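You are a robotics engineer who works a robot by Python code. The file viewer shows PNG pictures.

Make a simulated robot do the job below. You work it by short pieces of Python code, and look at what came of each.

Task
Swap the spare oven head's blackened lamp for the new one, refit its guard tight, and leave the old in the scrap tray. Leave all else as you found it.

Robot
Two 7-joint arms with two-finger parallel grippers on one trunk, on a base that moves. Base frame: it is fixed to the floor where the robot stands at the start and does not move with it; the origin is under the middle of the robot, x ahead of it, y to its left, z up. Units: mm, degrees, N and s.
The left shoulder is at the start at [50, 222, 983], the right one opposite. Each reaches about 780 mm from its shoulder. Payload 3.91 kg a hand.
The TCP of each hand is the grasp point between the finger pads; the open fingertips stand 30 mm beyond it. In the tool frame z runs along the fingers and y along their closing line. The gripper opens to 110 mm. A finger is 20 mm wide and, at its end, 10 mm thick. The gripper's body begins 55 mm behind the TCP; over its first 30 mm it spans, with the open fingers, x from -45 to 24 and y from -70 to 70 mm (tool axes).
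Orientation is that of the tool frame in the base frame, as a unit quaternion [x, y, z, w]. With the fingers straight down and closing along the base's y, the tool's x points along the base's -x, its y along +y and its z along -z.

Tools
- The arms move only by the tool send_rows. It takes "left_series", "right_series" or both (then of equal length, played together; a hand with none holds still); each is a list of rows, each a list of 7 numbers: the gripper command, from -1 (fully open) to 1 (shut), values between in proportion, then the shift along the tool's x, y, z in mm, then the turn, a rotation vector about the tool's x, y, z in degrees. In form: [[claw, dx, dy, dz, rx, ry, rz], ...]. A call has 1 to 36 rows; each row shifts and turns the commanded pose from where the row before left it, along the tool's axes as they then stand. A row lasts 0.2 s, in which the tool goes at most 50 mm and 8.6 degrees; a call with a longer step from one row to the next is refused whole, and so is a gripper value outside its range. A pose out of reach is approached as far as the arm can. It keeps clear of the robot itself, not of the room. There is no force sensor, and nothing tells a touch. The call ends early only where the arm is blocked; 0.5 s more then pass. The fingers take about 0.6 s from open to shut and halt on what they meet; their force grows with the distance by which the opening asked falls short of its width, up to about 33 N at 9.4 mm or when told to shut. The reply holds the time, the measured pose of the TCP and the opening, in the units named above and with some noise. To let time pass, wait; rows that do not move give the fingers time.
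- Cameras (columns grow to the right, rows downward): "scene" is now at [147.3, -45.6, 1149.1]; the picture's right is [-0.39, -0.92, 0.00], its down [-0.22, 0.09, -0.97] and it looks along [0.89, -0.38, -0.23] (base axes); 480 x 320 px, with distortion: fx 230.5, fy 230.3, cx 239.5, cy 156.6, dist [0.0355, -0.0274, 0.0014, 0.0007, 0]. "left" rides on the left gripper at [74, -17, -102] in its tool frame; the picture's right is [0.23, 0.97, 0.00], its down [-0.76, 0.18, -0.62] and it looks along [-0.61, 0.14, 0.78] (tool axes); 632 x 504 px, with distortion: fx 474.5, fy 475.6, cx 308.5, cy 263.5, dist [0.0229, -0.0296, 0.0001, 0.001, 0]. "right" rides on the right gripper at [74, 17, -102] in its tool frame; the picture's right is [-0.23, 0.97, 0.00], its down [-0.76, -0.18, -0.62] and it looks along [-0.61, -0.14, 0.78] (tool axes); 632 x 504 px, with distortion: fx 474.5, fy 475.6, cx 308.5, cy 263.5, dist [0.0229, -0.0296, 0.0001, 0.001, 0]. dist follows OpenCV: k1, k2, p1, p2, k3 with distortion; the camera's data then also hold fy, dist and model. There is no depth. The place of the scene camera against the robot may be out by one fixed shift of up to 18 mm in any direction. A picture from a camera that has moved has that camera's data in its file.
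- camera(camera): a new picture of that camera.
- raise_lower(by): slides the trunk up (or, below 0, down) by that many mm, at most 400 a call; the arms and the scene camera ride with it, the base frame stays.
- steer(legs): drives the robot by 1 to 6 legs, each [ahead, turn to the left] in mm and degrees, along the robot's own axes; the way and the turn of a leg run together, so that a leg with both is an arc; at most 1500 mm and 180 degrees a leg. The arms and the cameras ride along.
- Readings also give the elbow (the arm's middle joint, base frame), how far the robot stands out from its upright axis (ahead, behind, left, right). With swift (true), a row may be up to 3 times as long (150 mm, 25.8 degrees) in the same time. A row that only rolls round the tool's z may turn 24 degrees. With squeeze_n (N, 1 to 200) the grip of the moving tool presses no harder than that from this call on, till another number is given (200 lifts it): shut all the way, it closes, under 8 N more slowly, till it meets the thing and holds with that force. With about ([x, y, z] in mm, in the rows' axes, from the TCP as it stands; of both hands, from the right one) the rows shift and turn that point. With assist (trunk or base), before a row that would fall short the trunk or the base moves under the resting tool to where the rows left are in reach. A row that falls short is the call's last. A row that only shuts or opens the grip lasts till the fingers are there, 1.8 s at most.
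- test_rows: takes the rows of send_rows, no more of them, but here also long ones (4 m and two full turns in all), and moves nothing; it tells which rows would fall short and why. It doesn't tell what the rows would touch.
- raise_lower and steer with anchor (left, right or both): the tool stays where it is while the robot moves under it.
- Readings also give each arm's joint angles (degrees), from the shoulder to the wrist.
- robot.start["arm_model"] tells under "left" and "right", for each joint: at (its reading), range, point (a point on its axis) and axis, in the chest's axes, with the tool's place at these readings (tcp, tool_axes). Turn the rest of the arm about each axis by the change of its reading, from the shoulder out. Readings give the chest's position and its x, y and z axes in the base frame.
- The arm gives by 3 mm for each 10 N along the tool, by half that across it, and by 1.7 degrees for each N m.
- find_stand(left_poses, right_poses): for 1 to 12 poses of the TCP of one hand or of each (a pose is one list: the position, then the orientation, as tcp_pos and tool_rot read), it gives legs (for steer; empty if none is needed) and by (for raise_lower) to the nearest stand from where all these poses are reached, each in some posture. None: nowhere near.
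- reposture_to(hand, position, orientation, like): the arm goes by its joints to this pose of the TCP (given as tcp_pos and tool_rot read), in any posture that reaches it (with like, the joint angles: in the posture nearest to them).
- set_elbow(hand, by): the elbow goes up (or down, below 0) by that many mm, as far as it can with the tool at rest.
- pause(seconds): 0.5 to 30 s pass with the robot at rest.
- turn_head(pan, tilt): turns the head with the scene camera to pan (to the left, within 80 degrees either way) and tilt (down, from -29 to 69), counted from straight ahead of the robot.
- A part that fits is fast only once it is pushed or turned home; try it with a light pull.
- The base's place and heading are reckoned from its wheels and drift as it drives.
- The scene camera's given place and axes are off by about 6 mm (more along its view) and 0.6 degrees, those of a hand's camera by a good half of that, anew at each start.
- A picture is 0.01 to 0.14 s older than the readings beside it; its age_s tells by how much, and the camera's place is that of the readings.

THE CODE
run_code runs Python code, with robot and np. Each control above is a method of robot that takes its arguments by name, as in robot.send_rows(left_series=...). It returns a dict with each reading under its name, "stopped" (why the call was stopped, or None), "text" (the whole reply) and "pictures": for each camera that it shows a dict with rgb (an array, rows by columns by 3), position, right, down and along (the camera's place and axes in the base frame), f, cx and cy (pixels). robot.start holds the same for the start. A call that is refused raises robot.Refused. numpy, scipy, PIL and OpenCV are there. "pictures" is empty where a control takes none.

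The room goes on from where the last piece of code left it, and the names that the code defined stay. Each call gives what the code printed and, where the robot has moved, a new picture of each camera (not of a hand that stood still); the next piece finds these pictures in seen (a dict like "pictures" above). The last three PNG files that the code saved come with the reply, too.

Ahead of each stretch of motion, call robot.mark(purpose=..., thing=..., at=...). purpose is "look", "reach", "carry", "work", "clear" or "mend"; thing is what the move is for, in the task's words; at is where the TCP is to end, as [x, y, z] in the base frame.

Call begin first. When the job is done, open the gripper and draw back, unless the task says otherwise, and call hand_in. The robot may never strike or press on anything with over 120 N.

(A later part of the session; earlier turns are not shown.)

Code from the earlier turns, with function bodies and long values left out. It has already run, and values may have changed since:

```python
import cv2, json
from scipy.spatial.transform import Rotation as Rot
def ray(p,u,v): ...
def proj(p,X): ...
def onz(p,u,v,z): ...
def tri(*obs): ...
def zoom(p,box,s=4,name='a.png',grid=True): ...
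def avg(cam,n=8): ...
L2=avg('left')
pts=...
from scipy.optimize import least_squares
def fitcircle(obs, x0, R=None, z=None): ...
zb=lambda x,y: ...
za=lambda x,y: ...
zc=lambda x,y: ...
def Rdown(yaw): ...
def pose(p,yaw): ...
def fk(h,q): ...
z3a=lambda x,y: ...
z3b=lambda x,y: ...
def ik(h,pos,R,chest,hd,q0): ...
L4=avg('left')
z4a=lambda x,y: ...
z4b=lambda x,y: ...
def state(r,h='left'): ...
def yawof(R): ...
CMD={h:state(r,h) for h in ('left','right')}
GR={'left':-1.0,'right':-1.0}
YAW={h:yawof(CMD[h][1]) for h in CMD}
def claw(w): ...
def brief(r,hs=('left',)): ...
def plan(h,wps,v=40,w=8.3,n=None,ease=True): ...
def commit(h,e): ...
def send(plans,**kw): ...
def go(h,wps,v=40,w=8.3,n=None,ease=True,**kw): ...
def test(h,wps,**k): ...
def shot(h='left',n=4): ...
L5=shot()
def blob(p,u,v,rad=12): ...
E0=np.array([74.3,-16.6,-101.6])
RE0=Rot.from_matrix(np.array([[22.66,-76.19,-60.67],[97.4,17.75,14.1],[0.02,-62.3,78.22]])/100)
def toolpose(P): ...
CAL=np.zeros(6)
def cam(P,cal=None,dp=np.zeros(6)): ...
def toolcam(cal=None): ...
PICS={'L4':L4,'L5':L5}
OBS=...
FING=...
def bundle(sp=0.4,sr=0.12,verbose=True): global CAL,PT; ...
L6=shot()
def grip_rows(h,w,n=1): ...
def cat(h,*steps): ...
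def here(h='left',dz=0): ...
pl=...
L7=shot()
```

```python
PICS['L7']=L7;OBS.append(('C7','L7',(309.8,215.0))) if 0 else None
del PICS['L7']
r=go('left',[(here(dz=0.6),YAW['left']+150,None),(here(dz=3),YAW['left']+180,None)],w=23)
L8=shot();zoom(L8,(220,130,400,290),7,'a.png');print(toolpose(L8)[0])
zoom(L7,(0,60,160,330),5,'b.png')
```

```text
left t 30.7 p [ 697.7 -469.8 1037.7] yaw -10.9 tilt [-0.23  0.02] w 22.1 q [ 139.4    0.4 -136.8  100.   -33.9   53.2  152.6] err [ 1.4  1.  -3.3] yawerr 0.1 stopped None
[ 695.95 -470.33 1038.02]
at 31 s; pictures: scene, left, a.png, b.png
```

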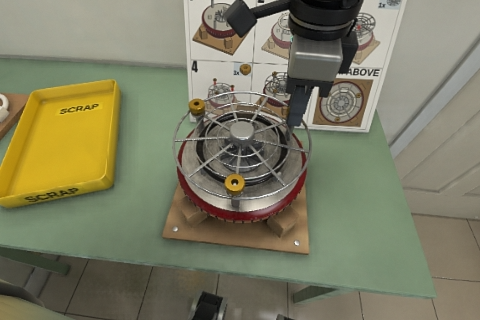

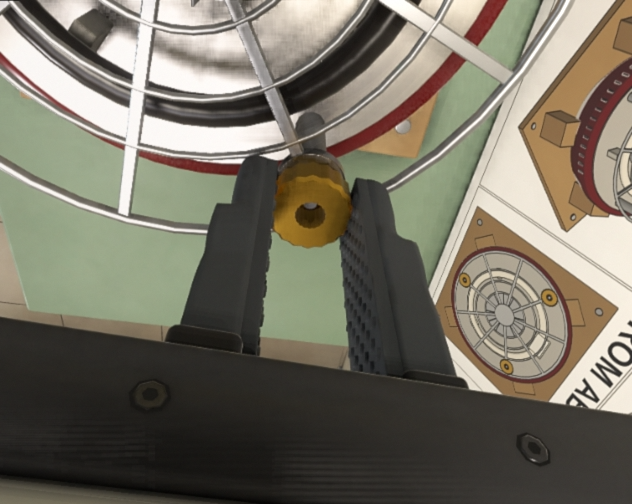

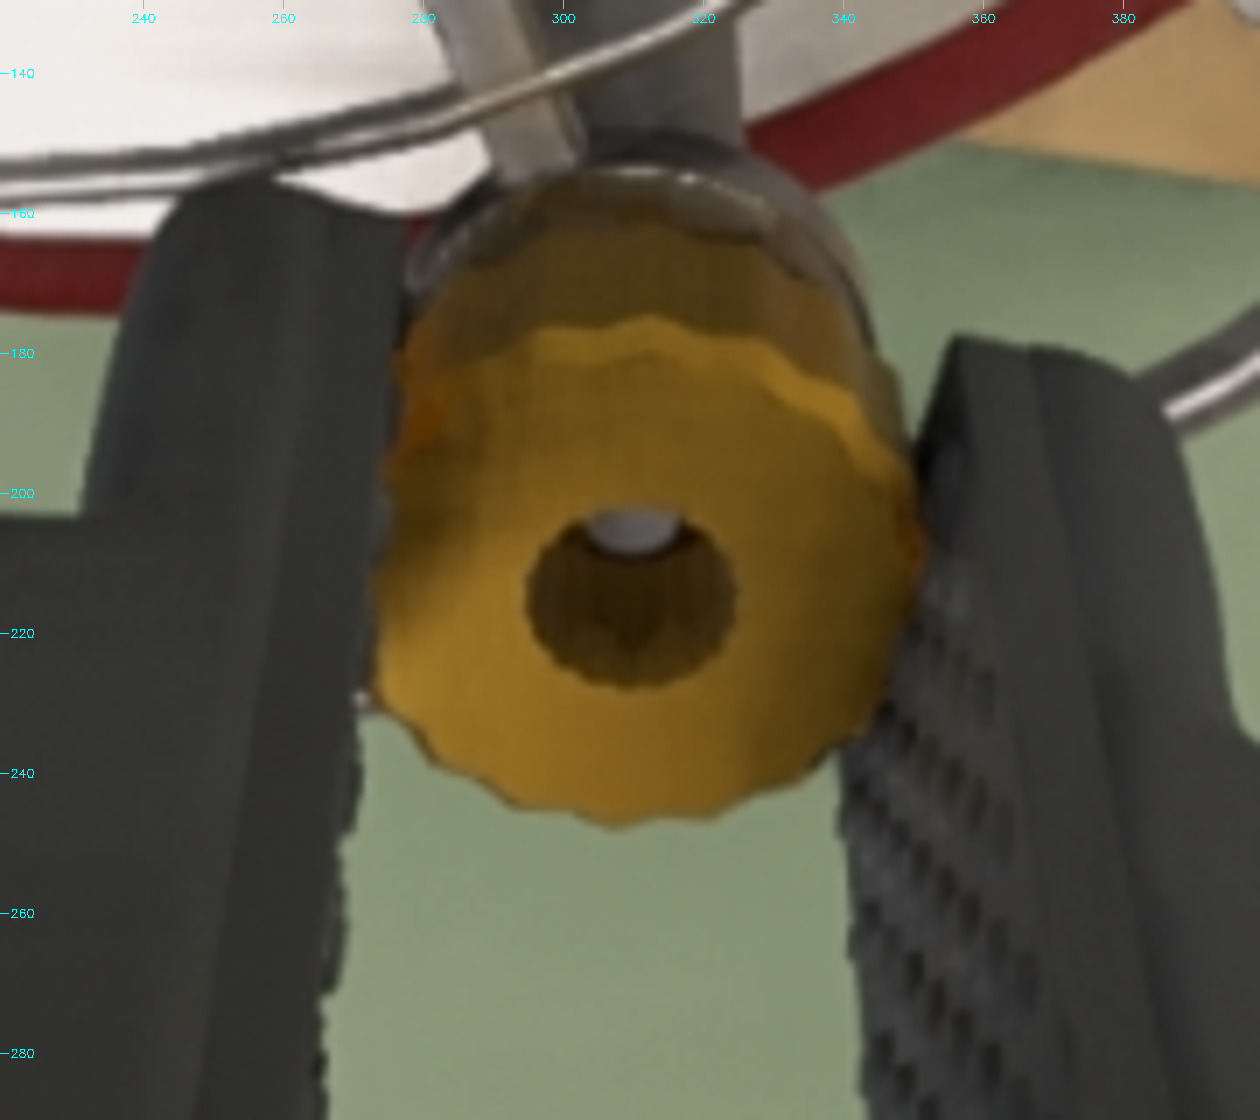

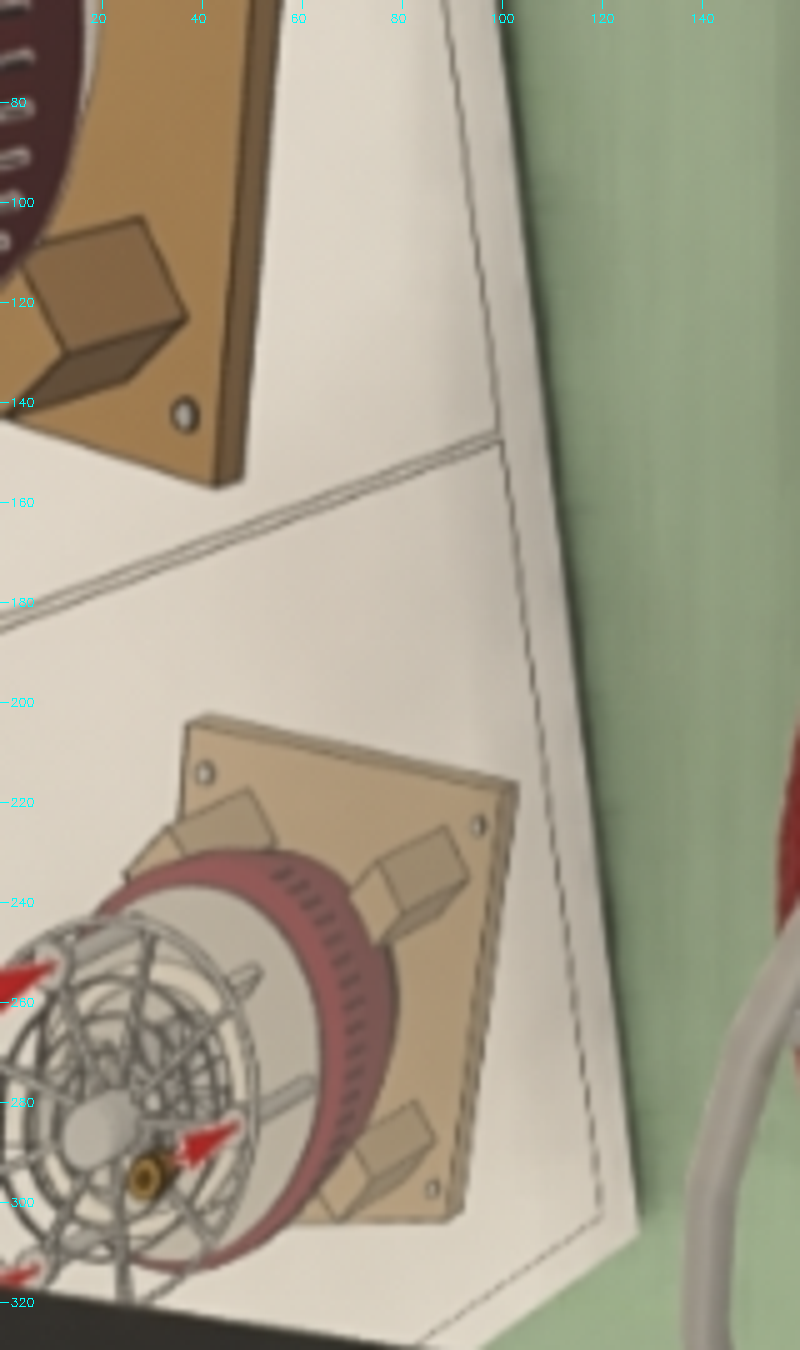

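```python
def rewind(z,yaw,xy=None,h='left'):
    xy=CMD[h][0][:2] if xy is None else xy
    p=[xy[0],xy[1],z]
    return send({h:cat(h,lambda:plan(h,[(p,None,None)],n=1),lambda:grip_rows(h,36),lambda:plan(h,[(p,yaw,None)],w=23.5))})
def unscrew(deg=340,pull=3.0,h='left'):
    return send({h:cat(h,lambda:grip_rows(h,0),lambda:plan(h,[(here(h,dz=1.0),YAW[h]+deg-40,None),(here(h,dz=1+pull),YAW[h]+deg,None)],w=23.5))})
r=rewind(1038.5,7)
r=unscrew(345)
L9=shot();zoom(L9,(220,130,400,290),7,'a.png');print(toolpose(L9)[0])
```

```text
left t 35.7 p [ 697.4 -469.9 1038.1] yaw 6.9 tilt [0. 0.] w 36.1 q [ 104.1   17.8  -95.1   99.8  -76.9   87.  -165.8] err [ 1.1  0.9 -0.4] yawerr -0.1 stopped None
left t 39.8 p [ 696.4 -471.3 1039.4] yaw -7.9 tilt [0.01 0.11] w 23.5 q [ 138.5    1.2 -135.6   99.8  -35.6   54.3  156.7] err [ 0.1 -0.5 -3.1] yawerr 0.1 stopped None
[ 696.19 -469.97 1038.78]
at 40 s; pictures: scene, a.png
```

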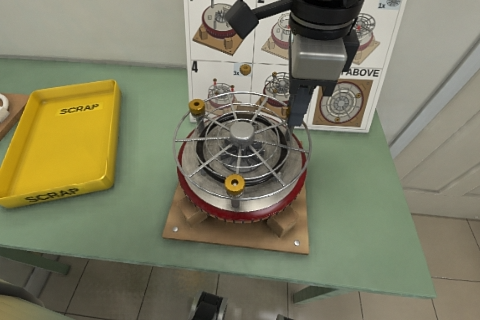

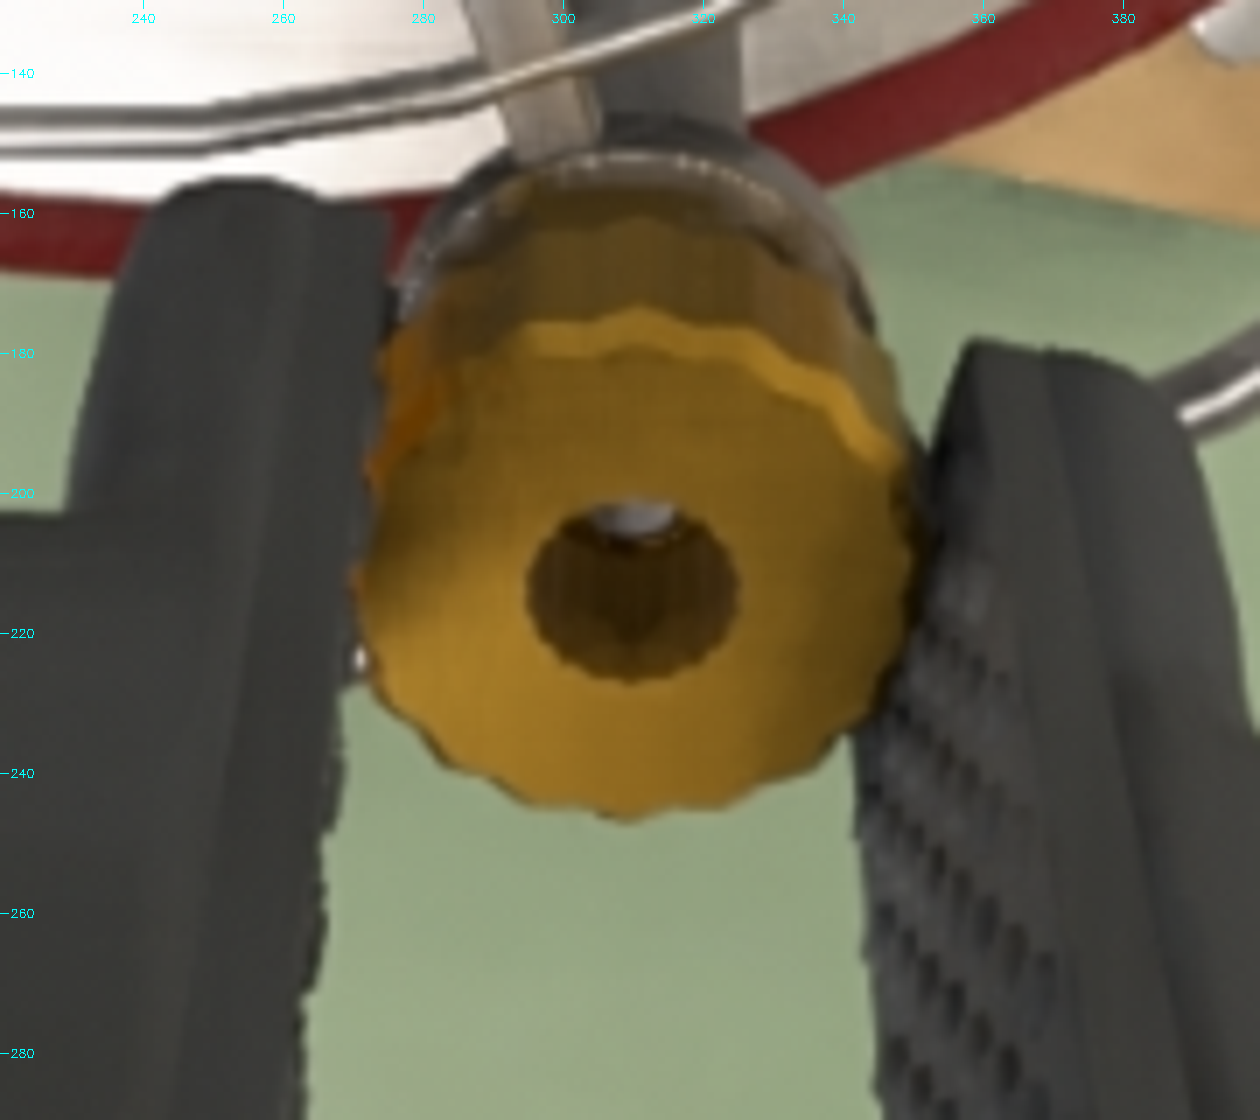

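```python
r=rewind(1039.2,5)
r=unscrew(350)
L10=shot();zoom(L10,(220,130,400,290),5,'a.png');print(toolpose(L10)[0])
```

```text
left t 44.0 p [ 696.5 -471.7 1039.8] yaw 4.8 tilt [-0.01  0.23] w 35.7 q [ 103.3   18.   -93.9   99.6  -77.4   88.  -167.8] err [ 0.2 -0.9  0.6] yawerr -0.2 stopped None
left t 48.1 p [ 696.9 -471.3 1041.2] yaw -5.2 tilt [-0.22  0.24] w 23.6 q [ 138.3    1.9 -135.    99.8  -36.3   54.9  160. ] err [ 0.6 -0.5 -2. ] yawerr -0.2 stopped None
[ 695.47 -469.78 1040.91]
at 48 s; pictures: scene, a.png
```

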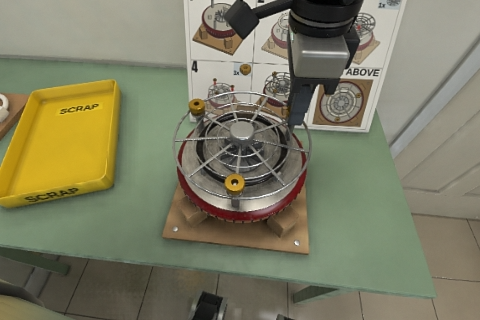

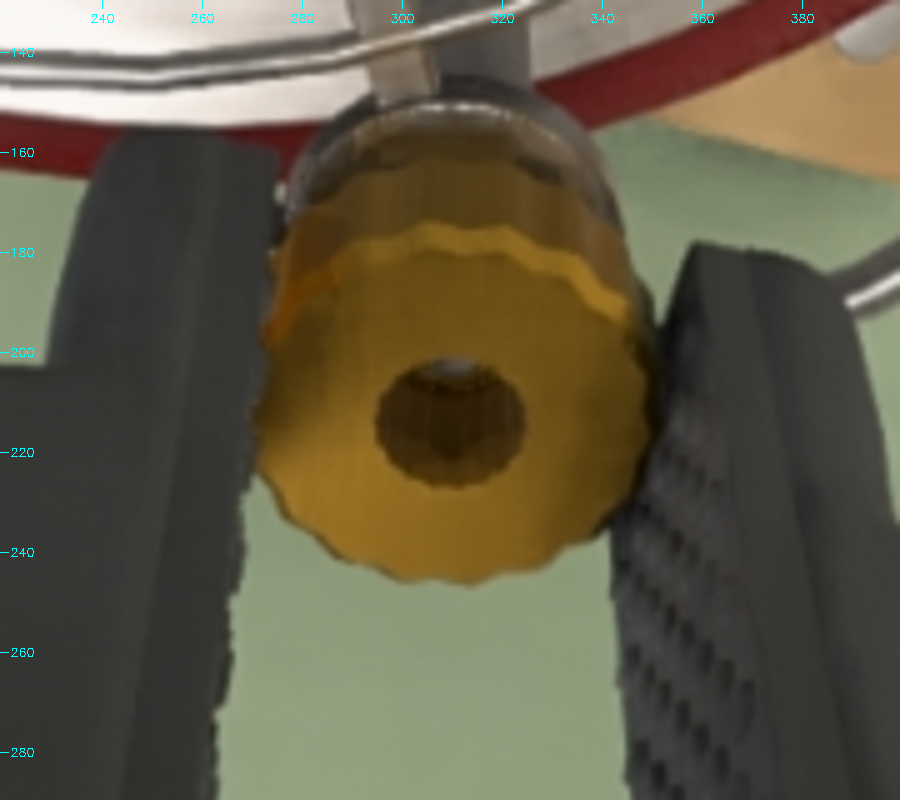

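```python
r=rewind(1040.3,5)
r=unscrew(350,pull=3.5)
L11=shot();zoom(L11,(220,130,400,290),5,'a.png');print(toolpose(L11)[0])
```

```text
left t 52.2 p [ 695.8 -470.5 1040.6] yaw 4.7 tilt [-0.35  0.1 ] w 35.7 q [ 103.    18.1  -93.7   99.9  -77.8   88.  -167.8] err [-0.5  0.3  0.3] yawerr -0.3 stopped None
Traceback (most recent call last):
  File "code25", line 3, in <module>
    r=unscrew(350,pull=3.5)
  File "code23", line 7, in unscrew
    return send({h:cat(h,lambda:grip_rows(h,0),lambda:plan(h,[(here(h,dz=1.0),YAW[h]+deg-40,None),(here(h,dz=1+pull),YAW[h]+deg,None)],w=23.5))})
  File "code17", line 30, in send
    r=robot.send_rows(**a,**kw);ST['r']=r
Refused: row 16 steps farther than a row can; nothing moved
at 52 s; pictures: scene, left
```

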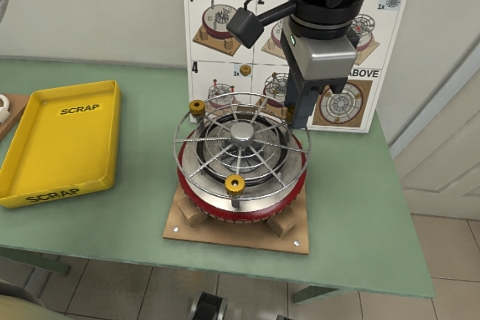

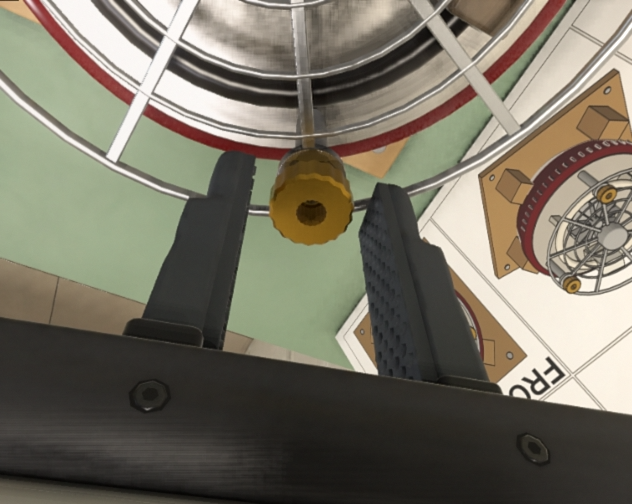

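```python
def unscrew(deg=340,pull=3.0,h='left'):
    return send({h:cat(h,lambda:grip_rows(h,0),lambda:plan(h,[(here(h,dz=0.9),YAW[h]+deg-70,None),(here(h,dz=1+pull),YAW[h]+deg,None)],w=23.5))})
r=unscrew(350,pull=3.5)
L11=shot();zoom(L11,(220,130,400,290),5,'a.png');print(toolpose(L11)[0])
```

```text
left t 56.3 p [ 697.4 -471.  1045.1] yaw -4.8 tilt [-0.12 -0.11] w 22.4 q [ 137.9    2.7 -133.9   99.6  -37.7   56.   161.3] err [ 1.1 -0.2  0.3] yawerr 0.2 stopped None
[ 696.41 -469.51 1045.03]
at 56 s; pictures: scene, left, a.png
```

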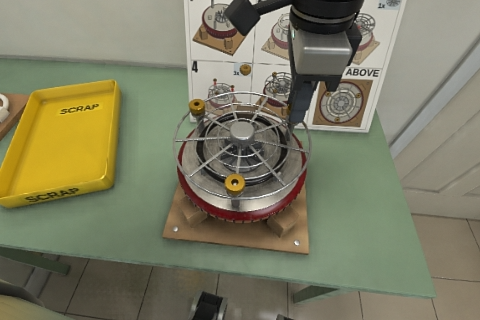

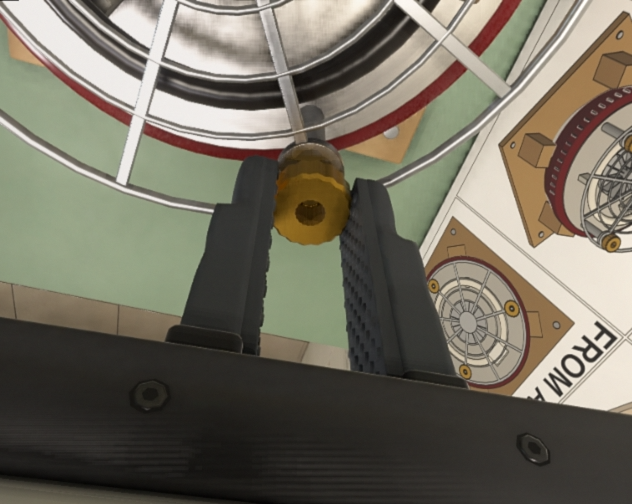

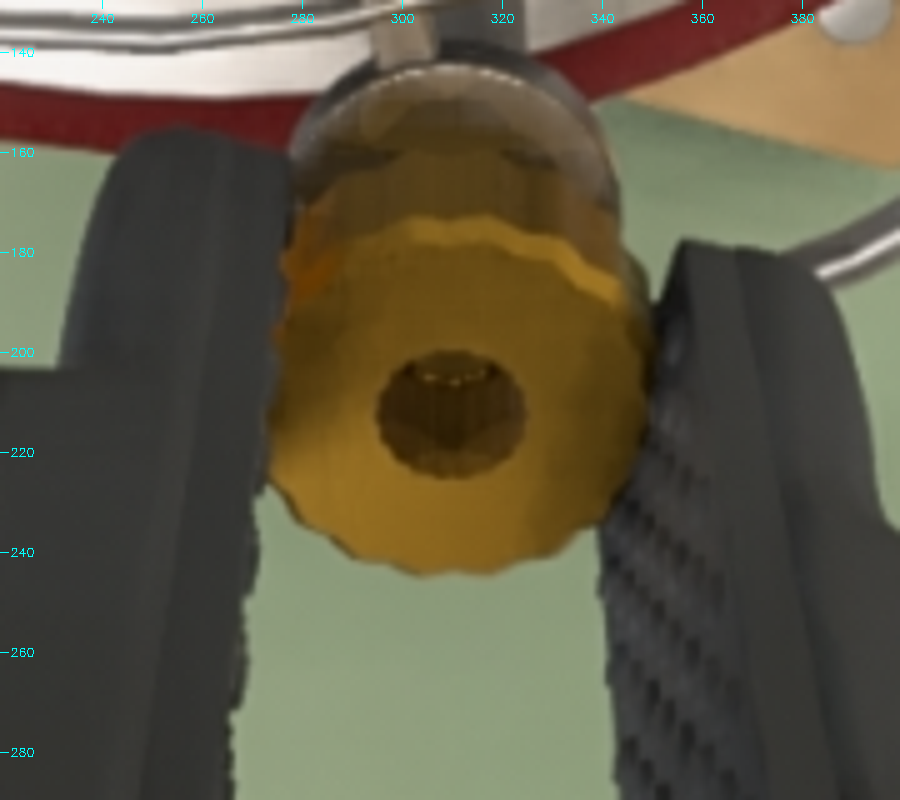

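```python
STUD={'C':np.array([696.3,-470.8])}
def smooth(pts,it=2):
    """round the corners of a list of (pos,yaw,opening)"""
    return pts
wp=[([696.3,-470.8,1066],None,None),([715,-474,1080],None,None),([900,-520,1080],None,None),([955,-545,1060],None,None),([978,-558,1010],None,None),([980,-560,915],None,None)]
test('left',wp,v=35)
robot.mark(purpose='carry',thing='guard nut, back right',at=[980,-560,885])
r=send({'left':cat('left',lambda:plan('left',wp[:1],v=11,ease=False),lambda:plan('left',wp[1:],v=35))})
L12=shot();print(toolpose(L12)[0])
```

```text
every row is in reach
left t 59.9 p [ 980.4 -560.7  916.5] yaw -5.0 tilt [-0.11  0.01] w 22.4 q [ 108.4   64.  -125.4  110.1  -88.8   69.6  144.7] err [ 0.4 -0.7  1.5] yawerr -0.0 stopped None
[ 981.09 -560.79  914.39]
at 60 s; pictures: scene, left
```

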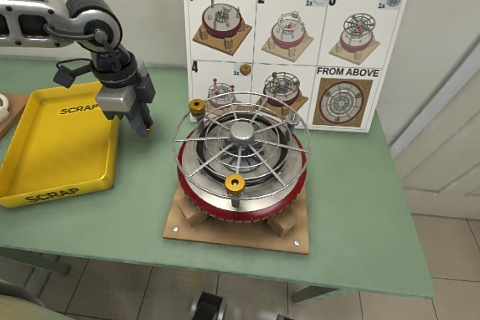

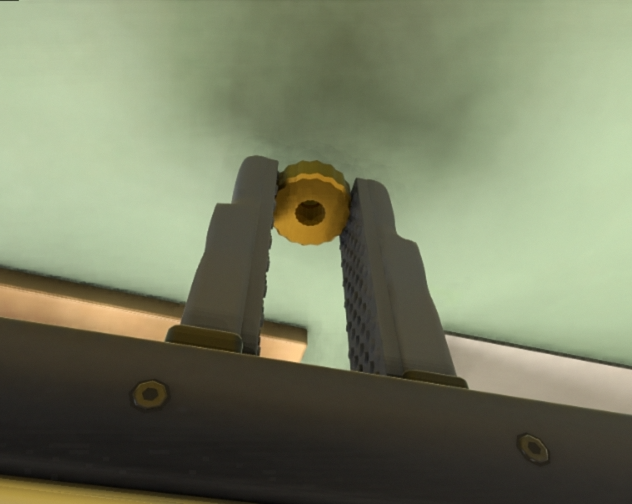

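```python
zoom(L12,(260,300,360,380),8,'a.png');zoom(L4,(520,100,590,190),8,'b.png');zoom(L7,(95,270,165,340),8,'c.png')
print(tri((cam(L4),553,165),(cam(L7),127,306)))
print(tri((cam(L5),304,303),(cam(L6),316,343)))
print('board BR top',tri((cam(L4),263,107),(cam(L6),372,186.5),(cam(L8),423,157),(cam(L11),402,163)))
print('board BL',tri((cam(L4),554,126),(cam(L12),306,343)))
```

```text
(array([ 895.79, -611.2 ,  854.35]), [0.3, 0.3])
(array([ 505.38, -554.72,  880.54]), [0.1, 0.1])
board BR top (array([ 639.75, -540.14,  862.7 ]), [0.9, 2.3, 3.2, 1.8])
board BL (array([ 885.29, -572.77,  857.55]), [0.0, 0.0])
at 60 s; pictures: a.png, b.png, c.png
```

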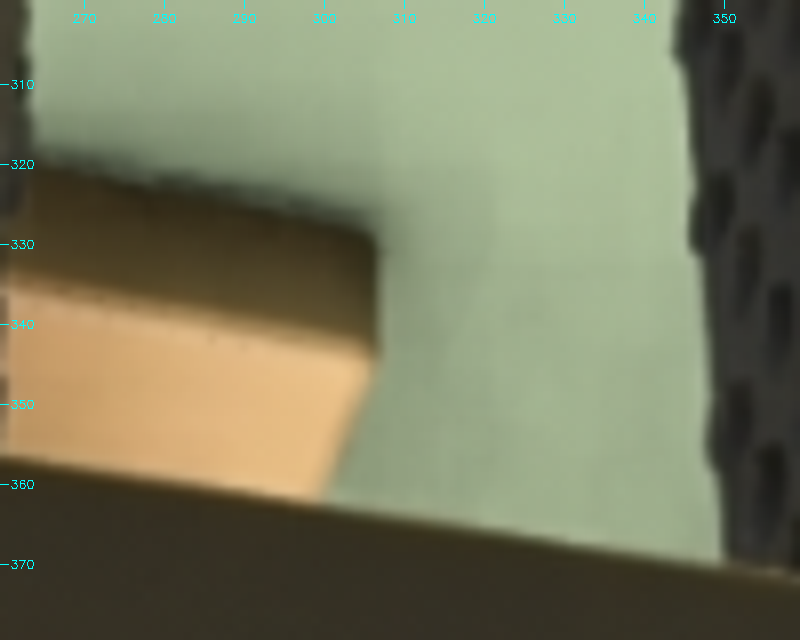

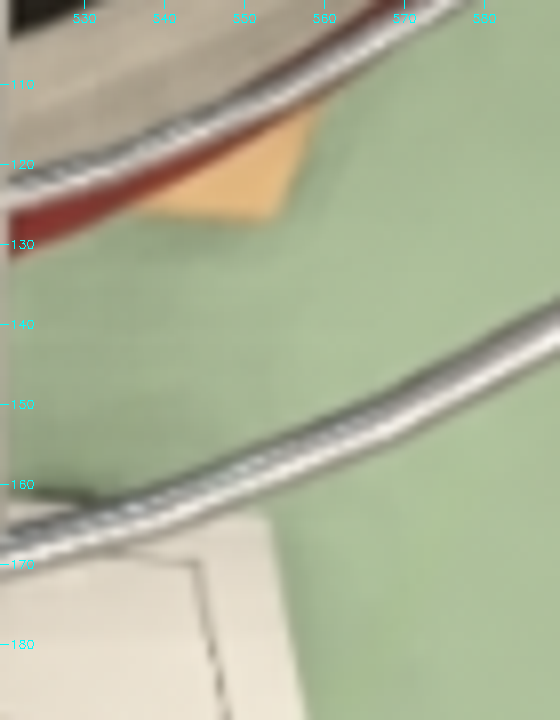

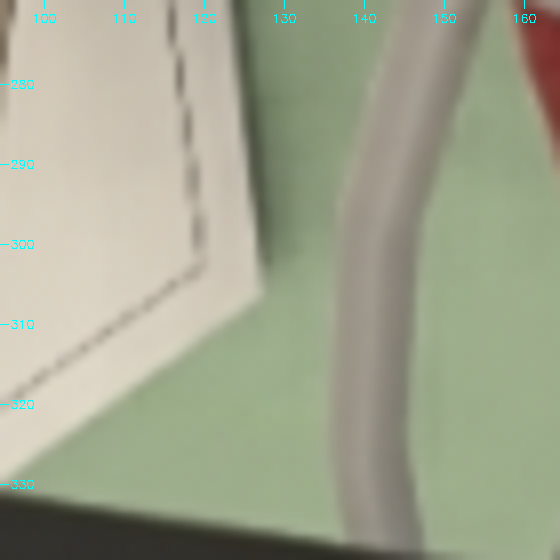

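```python
r=go('left',[([980,-560,892],None,None)],v=12,ease=False) if 0 else send({'left':cat('left',lambda:plan('left',[([980,-560,892],None,None)],v=12,ease=False),lambda:plan('left',[([980,-560,882.5],None,None)],v=3.5,ease=False))})
L13=shot();print(toolpose(L13)[0]);zoom(L13,(220,130,400,290),5,'a.png')
```

```text
left t 61.2 p [ 981.6 -559.8  885. ] yaw -5.0 tilt [-0.01 -0.11] w 22.4 q [  98.9   63.7 -120.4  108.2  -93.4   67.5  145.4] err [1.6 0.2 2.5] yawerr -0.0 stopped None
[ 980.35 -559.2   885.59]
at 61 s; pictures: scene, left, a.png
```

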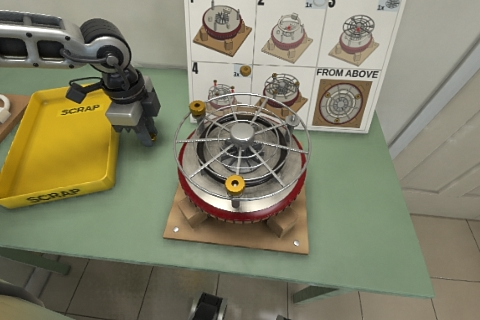

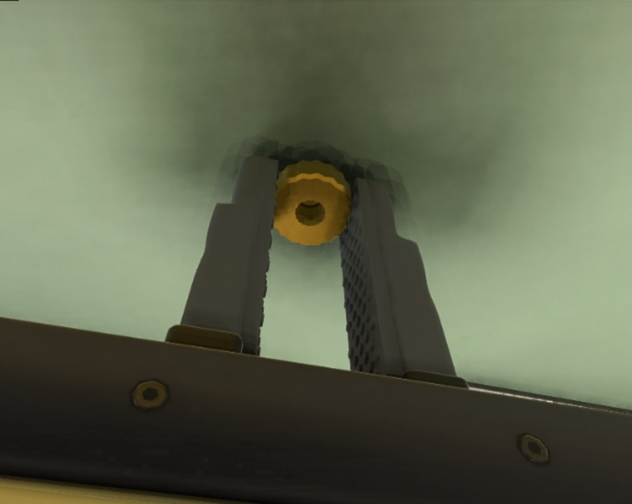

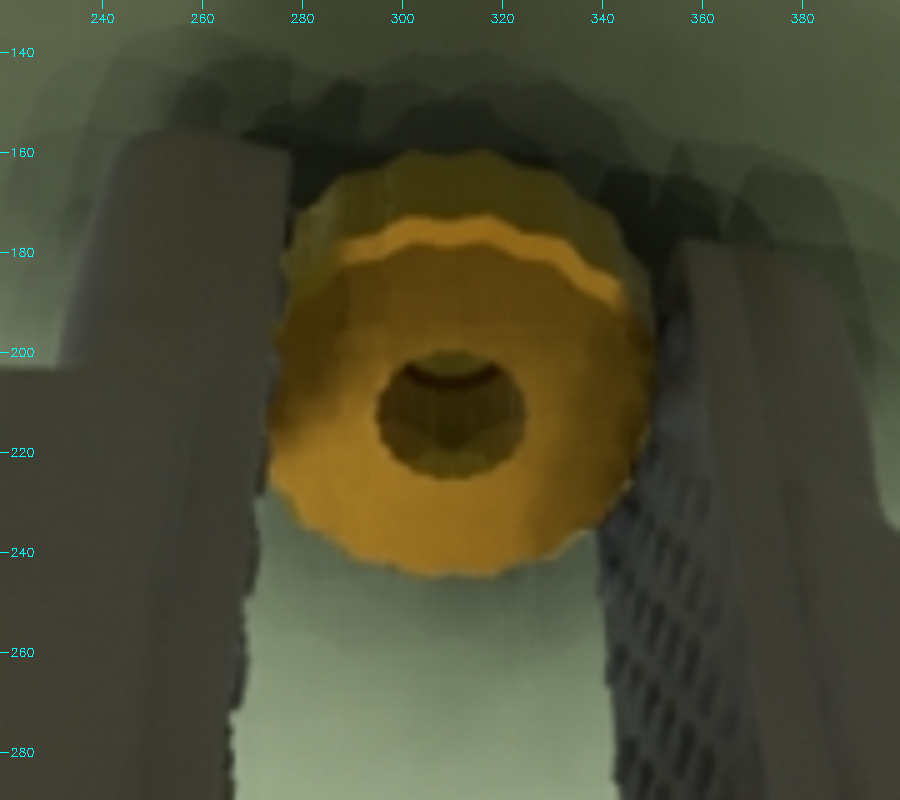

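```python
old={k:onz(cam(L2),*pts[k][1],1018.6) for k in 'ABC'};hub0=onz(cam(L2),*pts['hub'][1],1018.6)
print(old,[np.linalg.norm(old[a]-old[b]) for a,b in ('AB','BC','CA')],hub0)
off=np.r_[STUD['C'],1018.6]-old['C']
for k in 'AB': STUD[k]=(old[k]+off)[:2]
print(STUD)
SPOT={'C':(np.array([980,-560,885.0]),355)}
robot.mark(purpose='clear',thing='guard nut, back right',at=[980,-560,930])
r=send({'left':cat('left',lambda:plan('left',[([980,-560,884.6],None,None)],n=1),lambda:grip_rows('left',42),lambda:plan('left',[([980,-560,930],None,None)],v=23,ease=False))})
L14=shot();zoom(L14,(220,60,400,290),4,'a.png')
b=STUD['B']
robot.mark(purpose='reach',thing='guard nut, back left',at=[b[0],b[1],1037.5])
wp=[([975,-556,1010],300,None),([945,-540,1070],230,None),([880,-507,1085],120,None),([b[0],b[1],1075],15,None)]
r=go('left',wp,v=35,w=22,swift=True)
L15=shot();zoom(L15,(260,100,360,210),8,'b.png')
```

```text
{'A': array([ 789.76, -349.93, 1018.6 ]), 'B': array([ 845.09, -487.7 , 1018.6 ]), 'C': array([ 698.37, -466.98, 1018.6 ])} [np.float64(148.4656830617823), np.float64(148.1739573249047), np.float64(148.5045738034872)] [ 776.55 -432.14 1018.6 ]
{'C': array([ 696.3, -470.8]), 'A': array([ 787.69, -353.75]), 'B': array([ 843.02, -491.52])}
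left t 62.6 p [ 981.2 -559.4  931.6] yaw -5.0 tilt [-0.01 -0.11] w 42.1 q [ 103.9   66.  -117.1  110.9  -89.9   74.5  144.9] err [1.2 0.6 1.6] yawerr -0.0 stopped None
left t 66.4 p [ 844.2 -491.3 1075.9] yaw 14.9 tilt [0.23 0.03] w 42.1 q [ 105.6   46.   -88.7  116.1  -74.7   96.5 -167.8] err [1.18 0.22 0.9 ] yawerr -0.1 stopped None
at 66 s; pictures: scene, left, a.png, b.png
```

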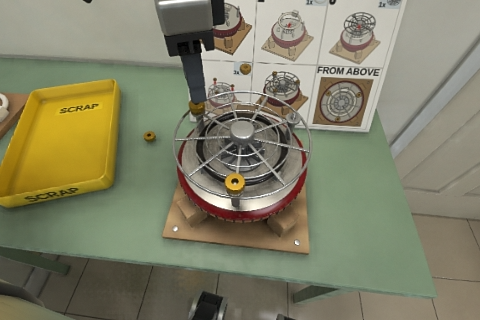

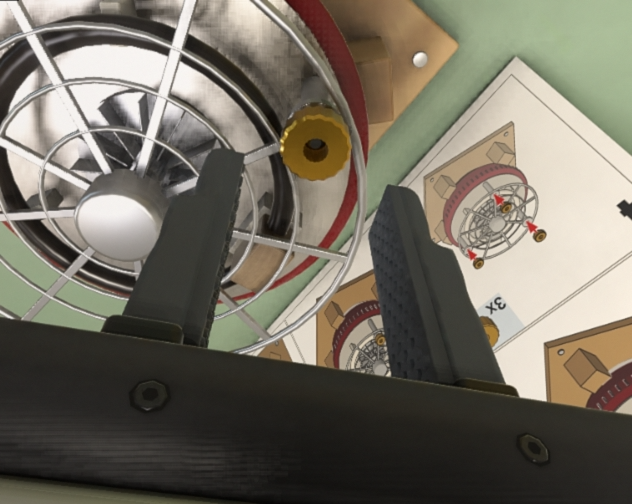

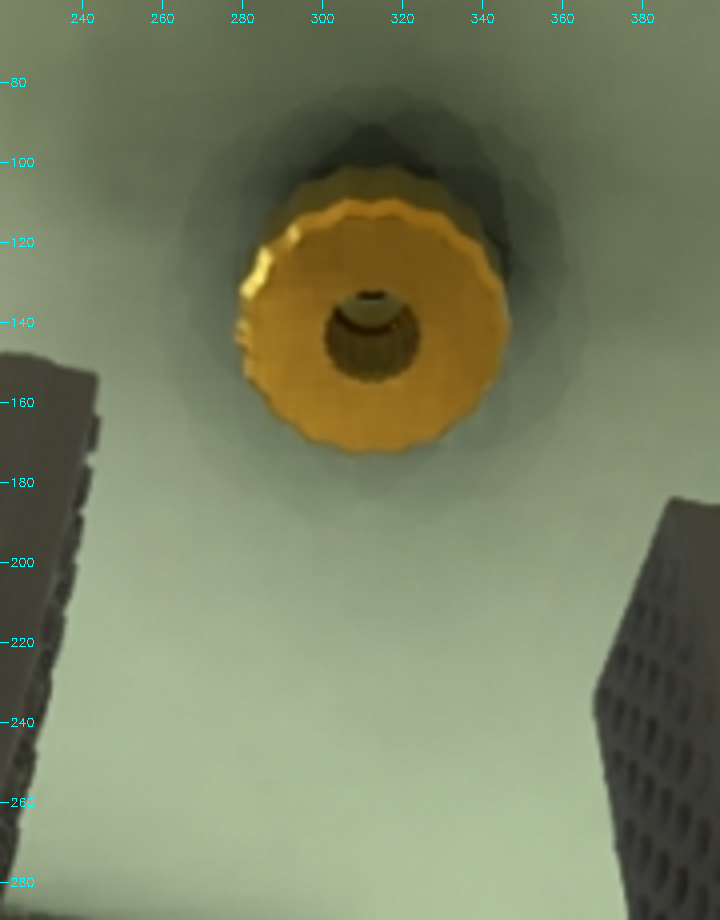

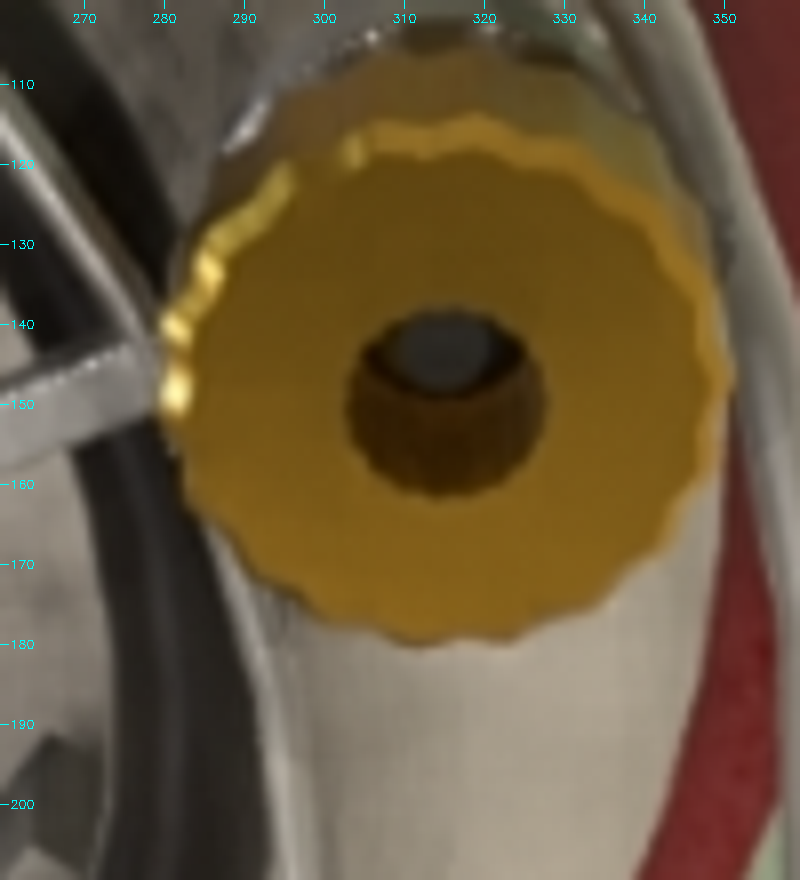

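```python
def intool(u,v,z): return onz(toolcam(),u,v,z)
d=intool(315.4,150.0,1075.4-1018.6);print(d,toolpose(L15)[0])
b=(CMD['left'][0]+CMD['left'][1].apply(d))[:2];print(b)
r=go('left',[([b[0],b[1],1037.5],14,42)],v=20)
L16=shot();zoom(L16,(220,130,400,290),7,'a.png');print(toolpose(L16)[0])
```

```text
[ 3.15  1.39 56.8 ] [ 842.98 -489.36 1075.13]
[ 846.42 -492.05]
left t 67.3 p [ 848.3 -490.6 1039.6] yaw 14.1 tilt [0.21 0.14] w 42.1 q [ 101.2   47.5  -90.9  118.5  -79.8   93.  -168.4] err [1.88 1.45 2.1 ] yawerr 0.1 stopped None
[ 845.17 -490.28 1038.44]
at 67 s; pictures: scene, left, a.png
```

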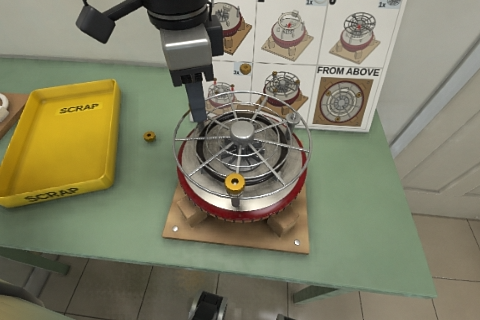

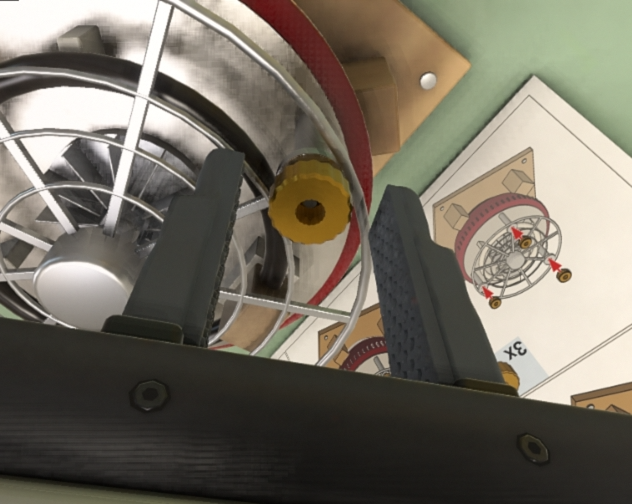

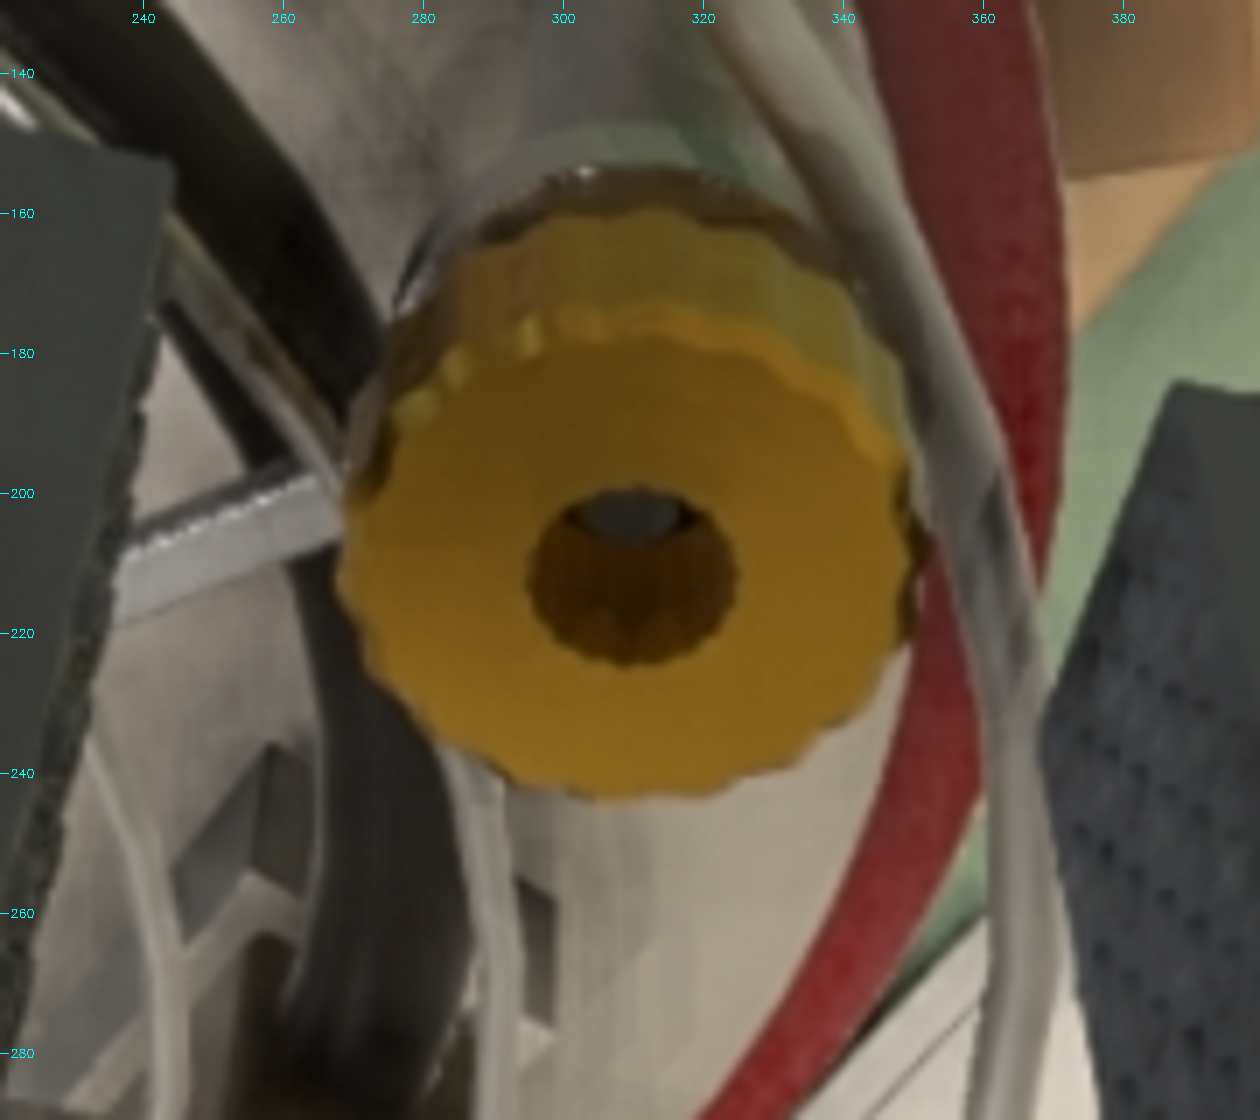

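```python
STUD['B']=b.copy()
def hole(P,u0=310,v0=213,rad=24):
    """centre of the nut's bore in a hand picture"""
    g=P['rgb'].astype(np.float32)[...,0];ang=np.radians(np.arange(0,360,10))
    for it in range(3):
        E=[]
        for a in ang:
            rr=np.arange(6,rad,0.25);xs=(u0+rr*np.cos(a)).astype(np.float32);ys=(v0+rr*np.sin(a)).astype(np.float32)
            s=cv2.remap(g,xs[None],ys[None],cv2.INTER_LINEAR)[0];dd=np.convolve(s,[1,1,1,1,0,-1,-1,-1,-1],'same');dd[:5]=dd[-5:]=0
            i=np.argmax(dd);E.append((xs[i],ys[i]))
        E=np.array(E,np.float32);keep=np.ones(len(E),bool)
        for k in range(4):
            (cx,cy),(a_,b_),th=cv2.fitEllipse(E[keep]);t=np.radians(th);D=E-[cx,cy]
            res=abs(np.hypot((D@[np.cos(t),np.sin(t)])/(a_/2),(D@[-np.sin(t),np.cos(t)])/(b_/2))-1);keep=res<=max(0.04,np.percentile(res,70))
        u0,v0=cx,cy
    return np.array([cx,cy,max(a_,b_),min(a_,b_)])
print([hole(P_) for P_ in (L6,L7,L11,L16)])
robot.mark(purpose='work',thing='guard nut, back left',at=[b[0],b[1],1044])
z0=1036.3
r=send({'left':cat('left',lambda:plan('left',[([b[0],b[1],z0],None,30)],n=1),lambda:grip_rows('left',0),lambda:plan('left',[(here(dz=1.0),YAW['left']+345,None)],w=23.5))})
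print(hole(shot()))
r=rewind(z0+1,14);r=unscrew(345,pull=0);print(hole(shot()))
r=rewind(z0+2,14);r=unscrew(345,pull=0);print(hole(shot()))
L17=shot();zoom(L17,(220,130,400,290),5,'a.png')
```

```text
[array([311.34, 215.47,  30.09,  25.56]), array([309.81, 215.02,  30.27,  25.58]), array([309.83, 212.53,  29.91,  25.63]), array([309.85, 212.  ,  29.91,  25.34])]
left t 71.6 p [ 848.4 -490.8 1039.6] yaw -1.0 tilt [ 0. -0.] w 22.3 q [ 121.3   44.3 -115.   118.7  -71.5   78.1  172.8] err [1.98 1.25 2.3 ] yawerr -0.0 stopped None
[309.15 217.56  30.18  25.17]
left t 75.8 p [ 848.6 -490.8 1039.4] yaw 13.9 tilt [-0.1  -0.13] w 36.4 q [ 100.6   47.8  -91.1  118.9  -80.6   92.4 -168.6] err [2.18 1.25 2.1 ] yawerr -0.1 stopped None
left t 80.5 p [ 847.4 -491.6 1039.3] yaw -1.0 tilt [ 0.34 -0.12] w 23.5 q [ 122.1   44.2 -115.1  118.6  -70.9   78.4  172.7] err [0.98 0.45 1.  ] yawerr -0.0 stopped None
[309.09 217.32  30.05  25.22]
left t 85.3 p [ 847.7 -491.9 1039.7] yaw 14.3 tilt [-0.01  0.11] w 35.4 q [ 101.6   47.6  -91.7  118.5  -79.7   92.4 -168.6] err [1.28 0.15 1.4 ] yawerr 0.3 stopped None
left t 89.3 p [ 847.  -490.9 1040.8] yaw -0.9 tilt [-0.   -0.11] w 23.5 q [ 121.5   44.5 -114.3  118.6  -71.2   78.8  172.7] err [0.58 1.15 1.5 ] yawerr 0.1 stopped None
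[308.97 216.71  29.94  25.22]
at 89 s; pictures: scene, left, a.png
```

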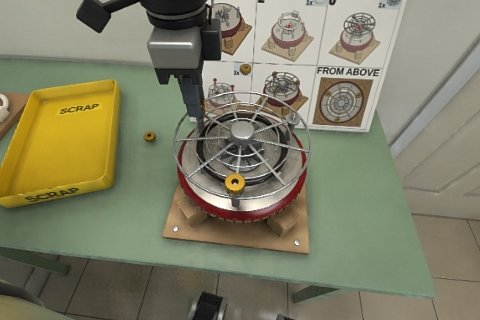

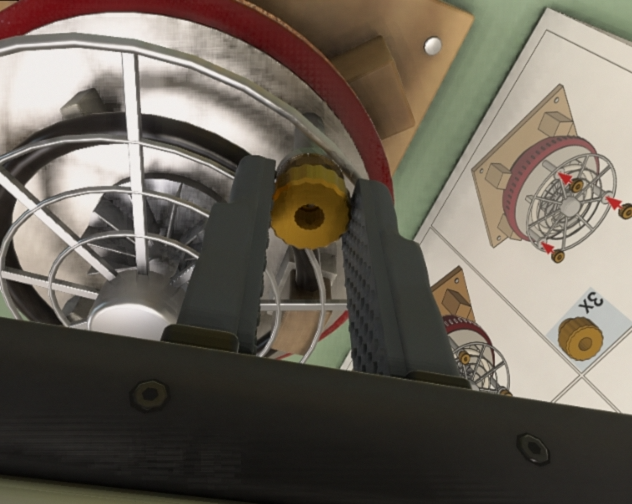

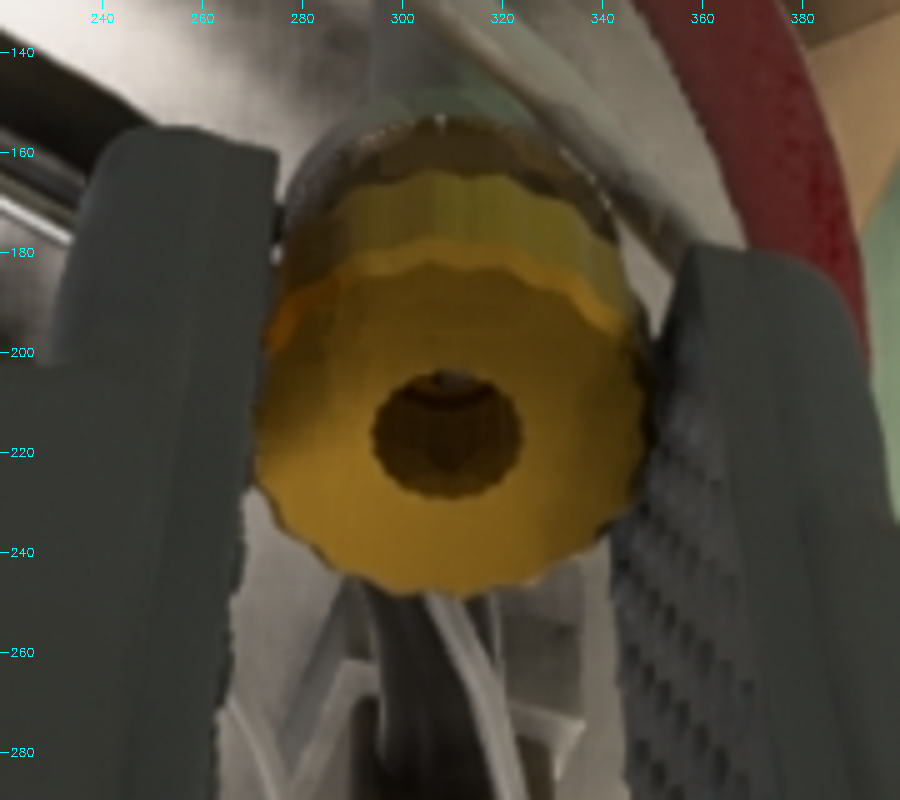

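```python
r=rewind(z0+3,14);r=unscrew(200,pull=3.5);L18=shot();print(hole(L18),toolpose(L18)[0]);zoom(L18,(220,130,400,290),5,'a.png')
```

```text
left t 93.5 p [ 847.  -491.1 1041.3] yaw 13.9 tilt [-0.14  0.21] w 35.5 q [ 100.9   47.7  -90.5  118.4  -79.7   93.  -168.9] err [0.58 0.95 2.  ] yawerr -0.1 stopped None
left t 96.3 p [ 845.6 -491.7 1044.9] yaw -146.0 tilt [-0.03  0.11] w 22.0 q [ 111.9   46.7 -102.4  118.1  -75.    86.3   29.6] err [-0.82  0.35  1.1 ] yawerr -0.0 stopped None
[309.16 215.57  29.9   25.39] [ 846.83 -491.35 1045.03]
at 96 s; pictures: scene, left, a.png
```

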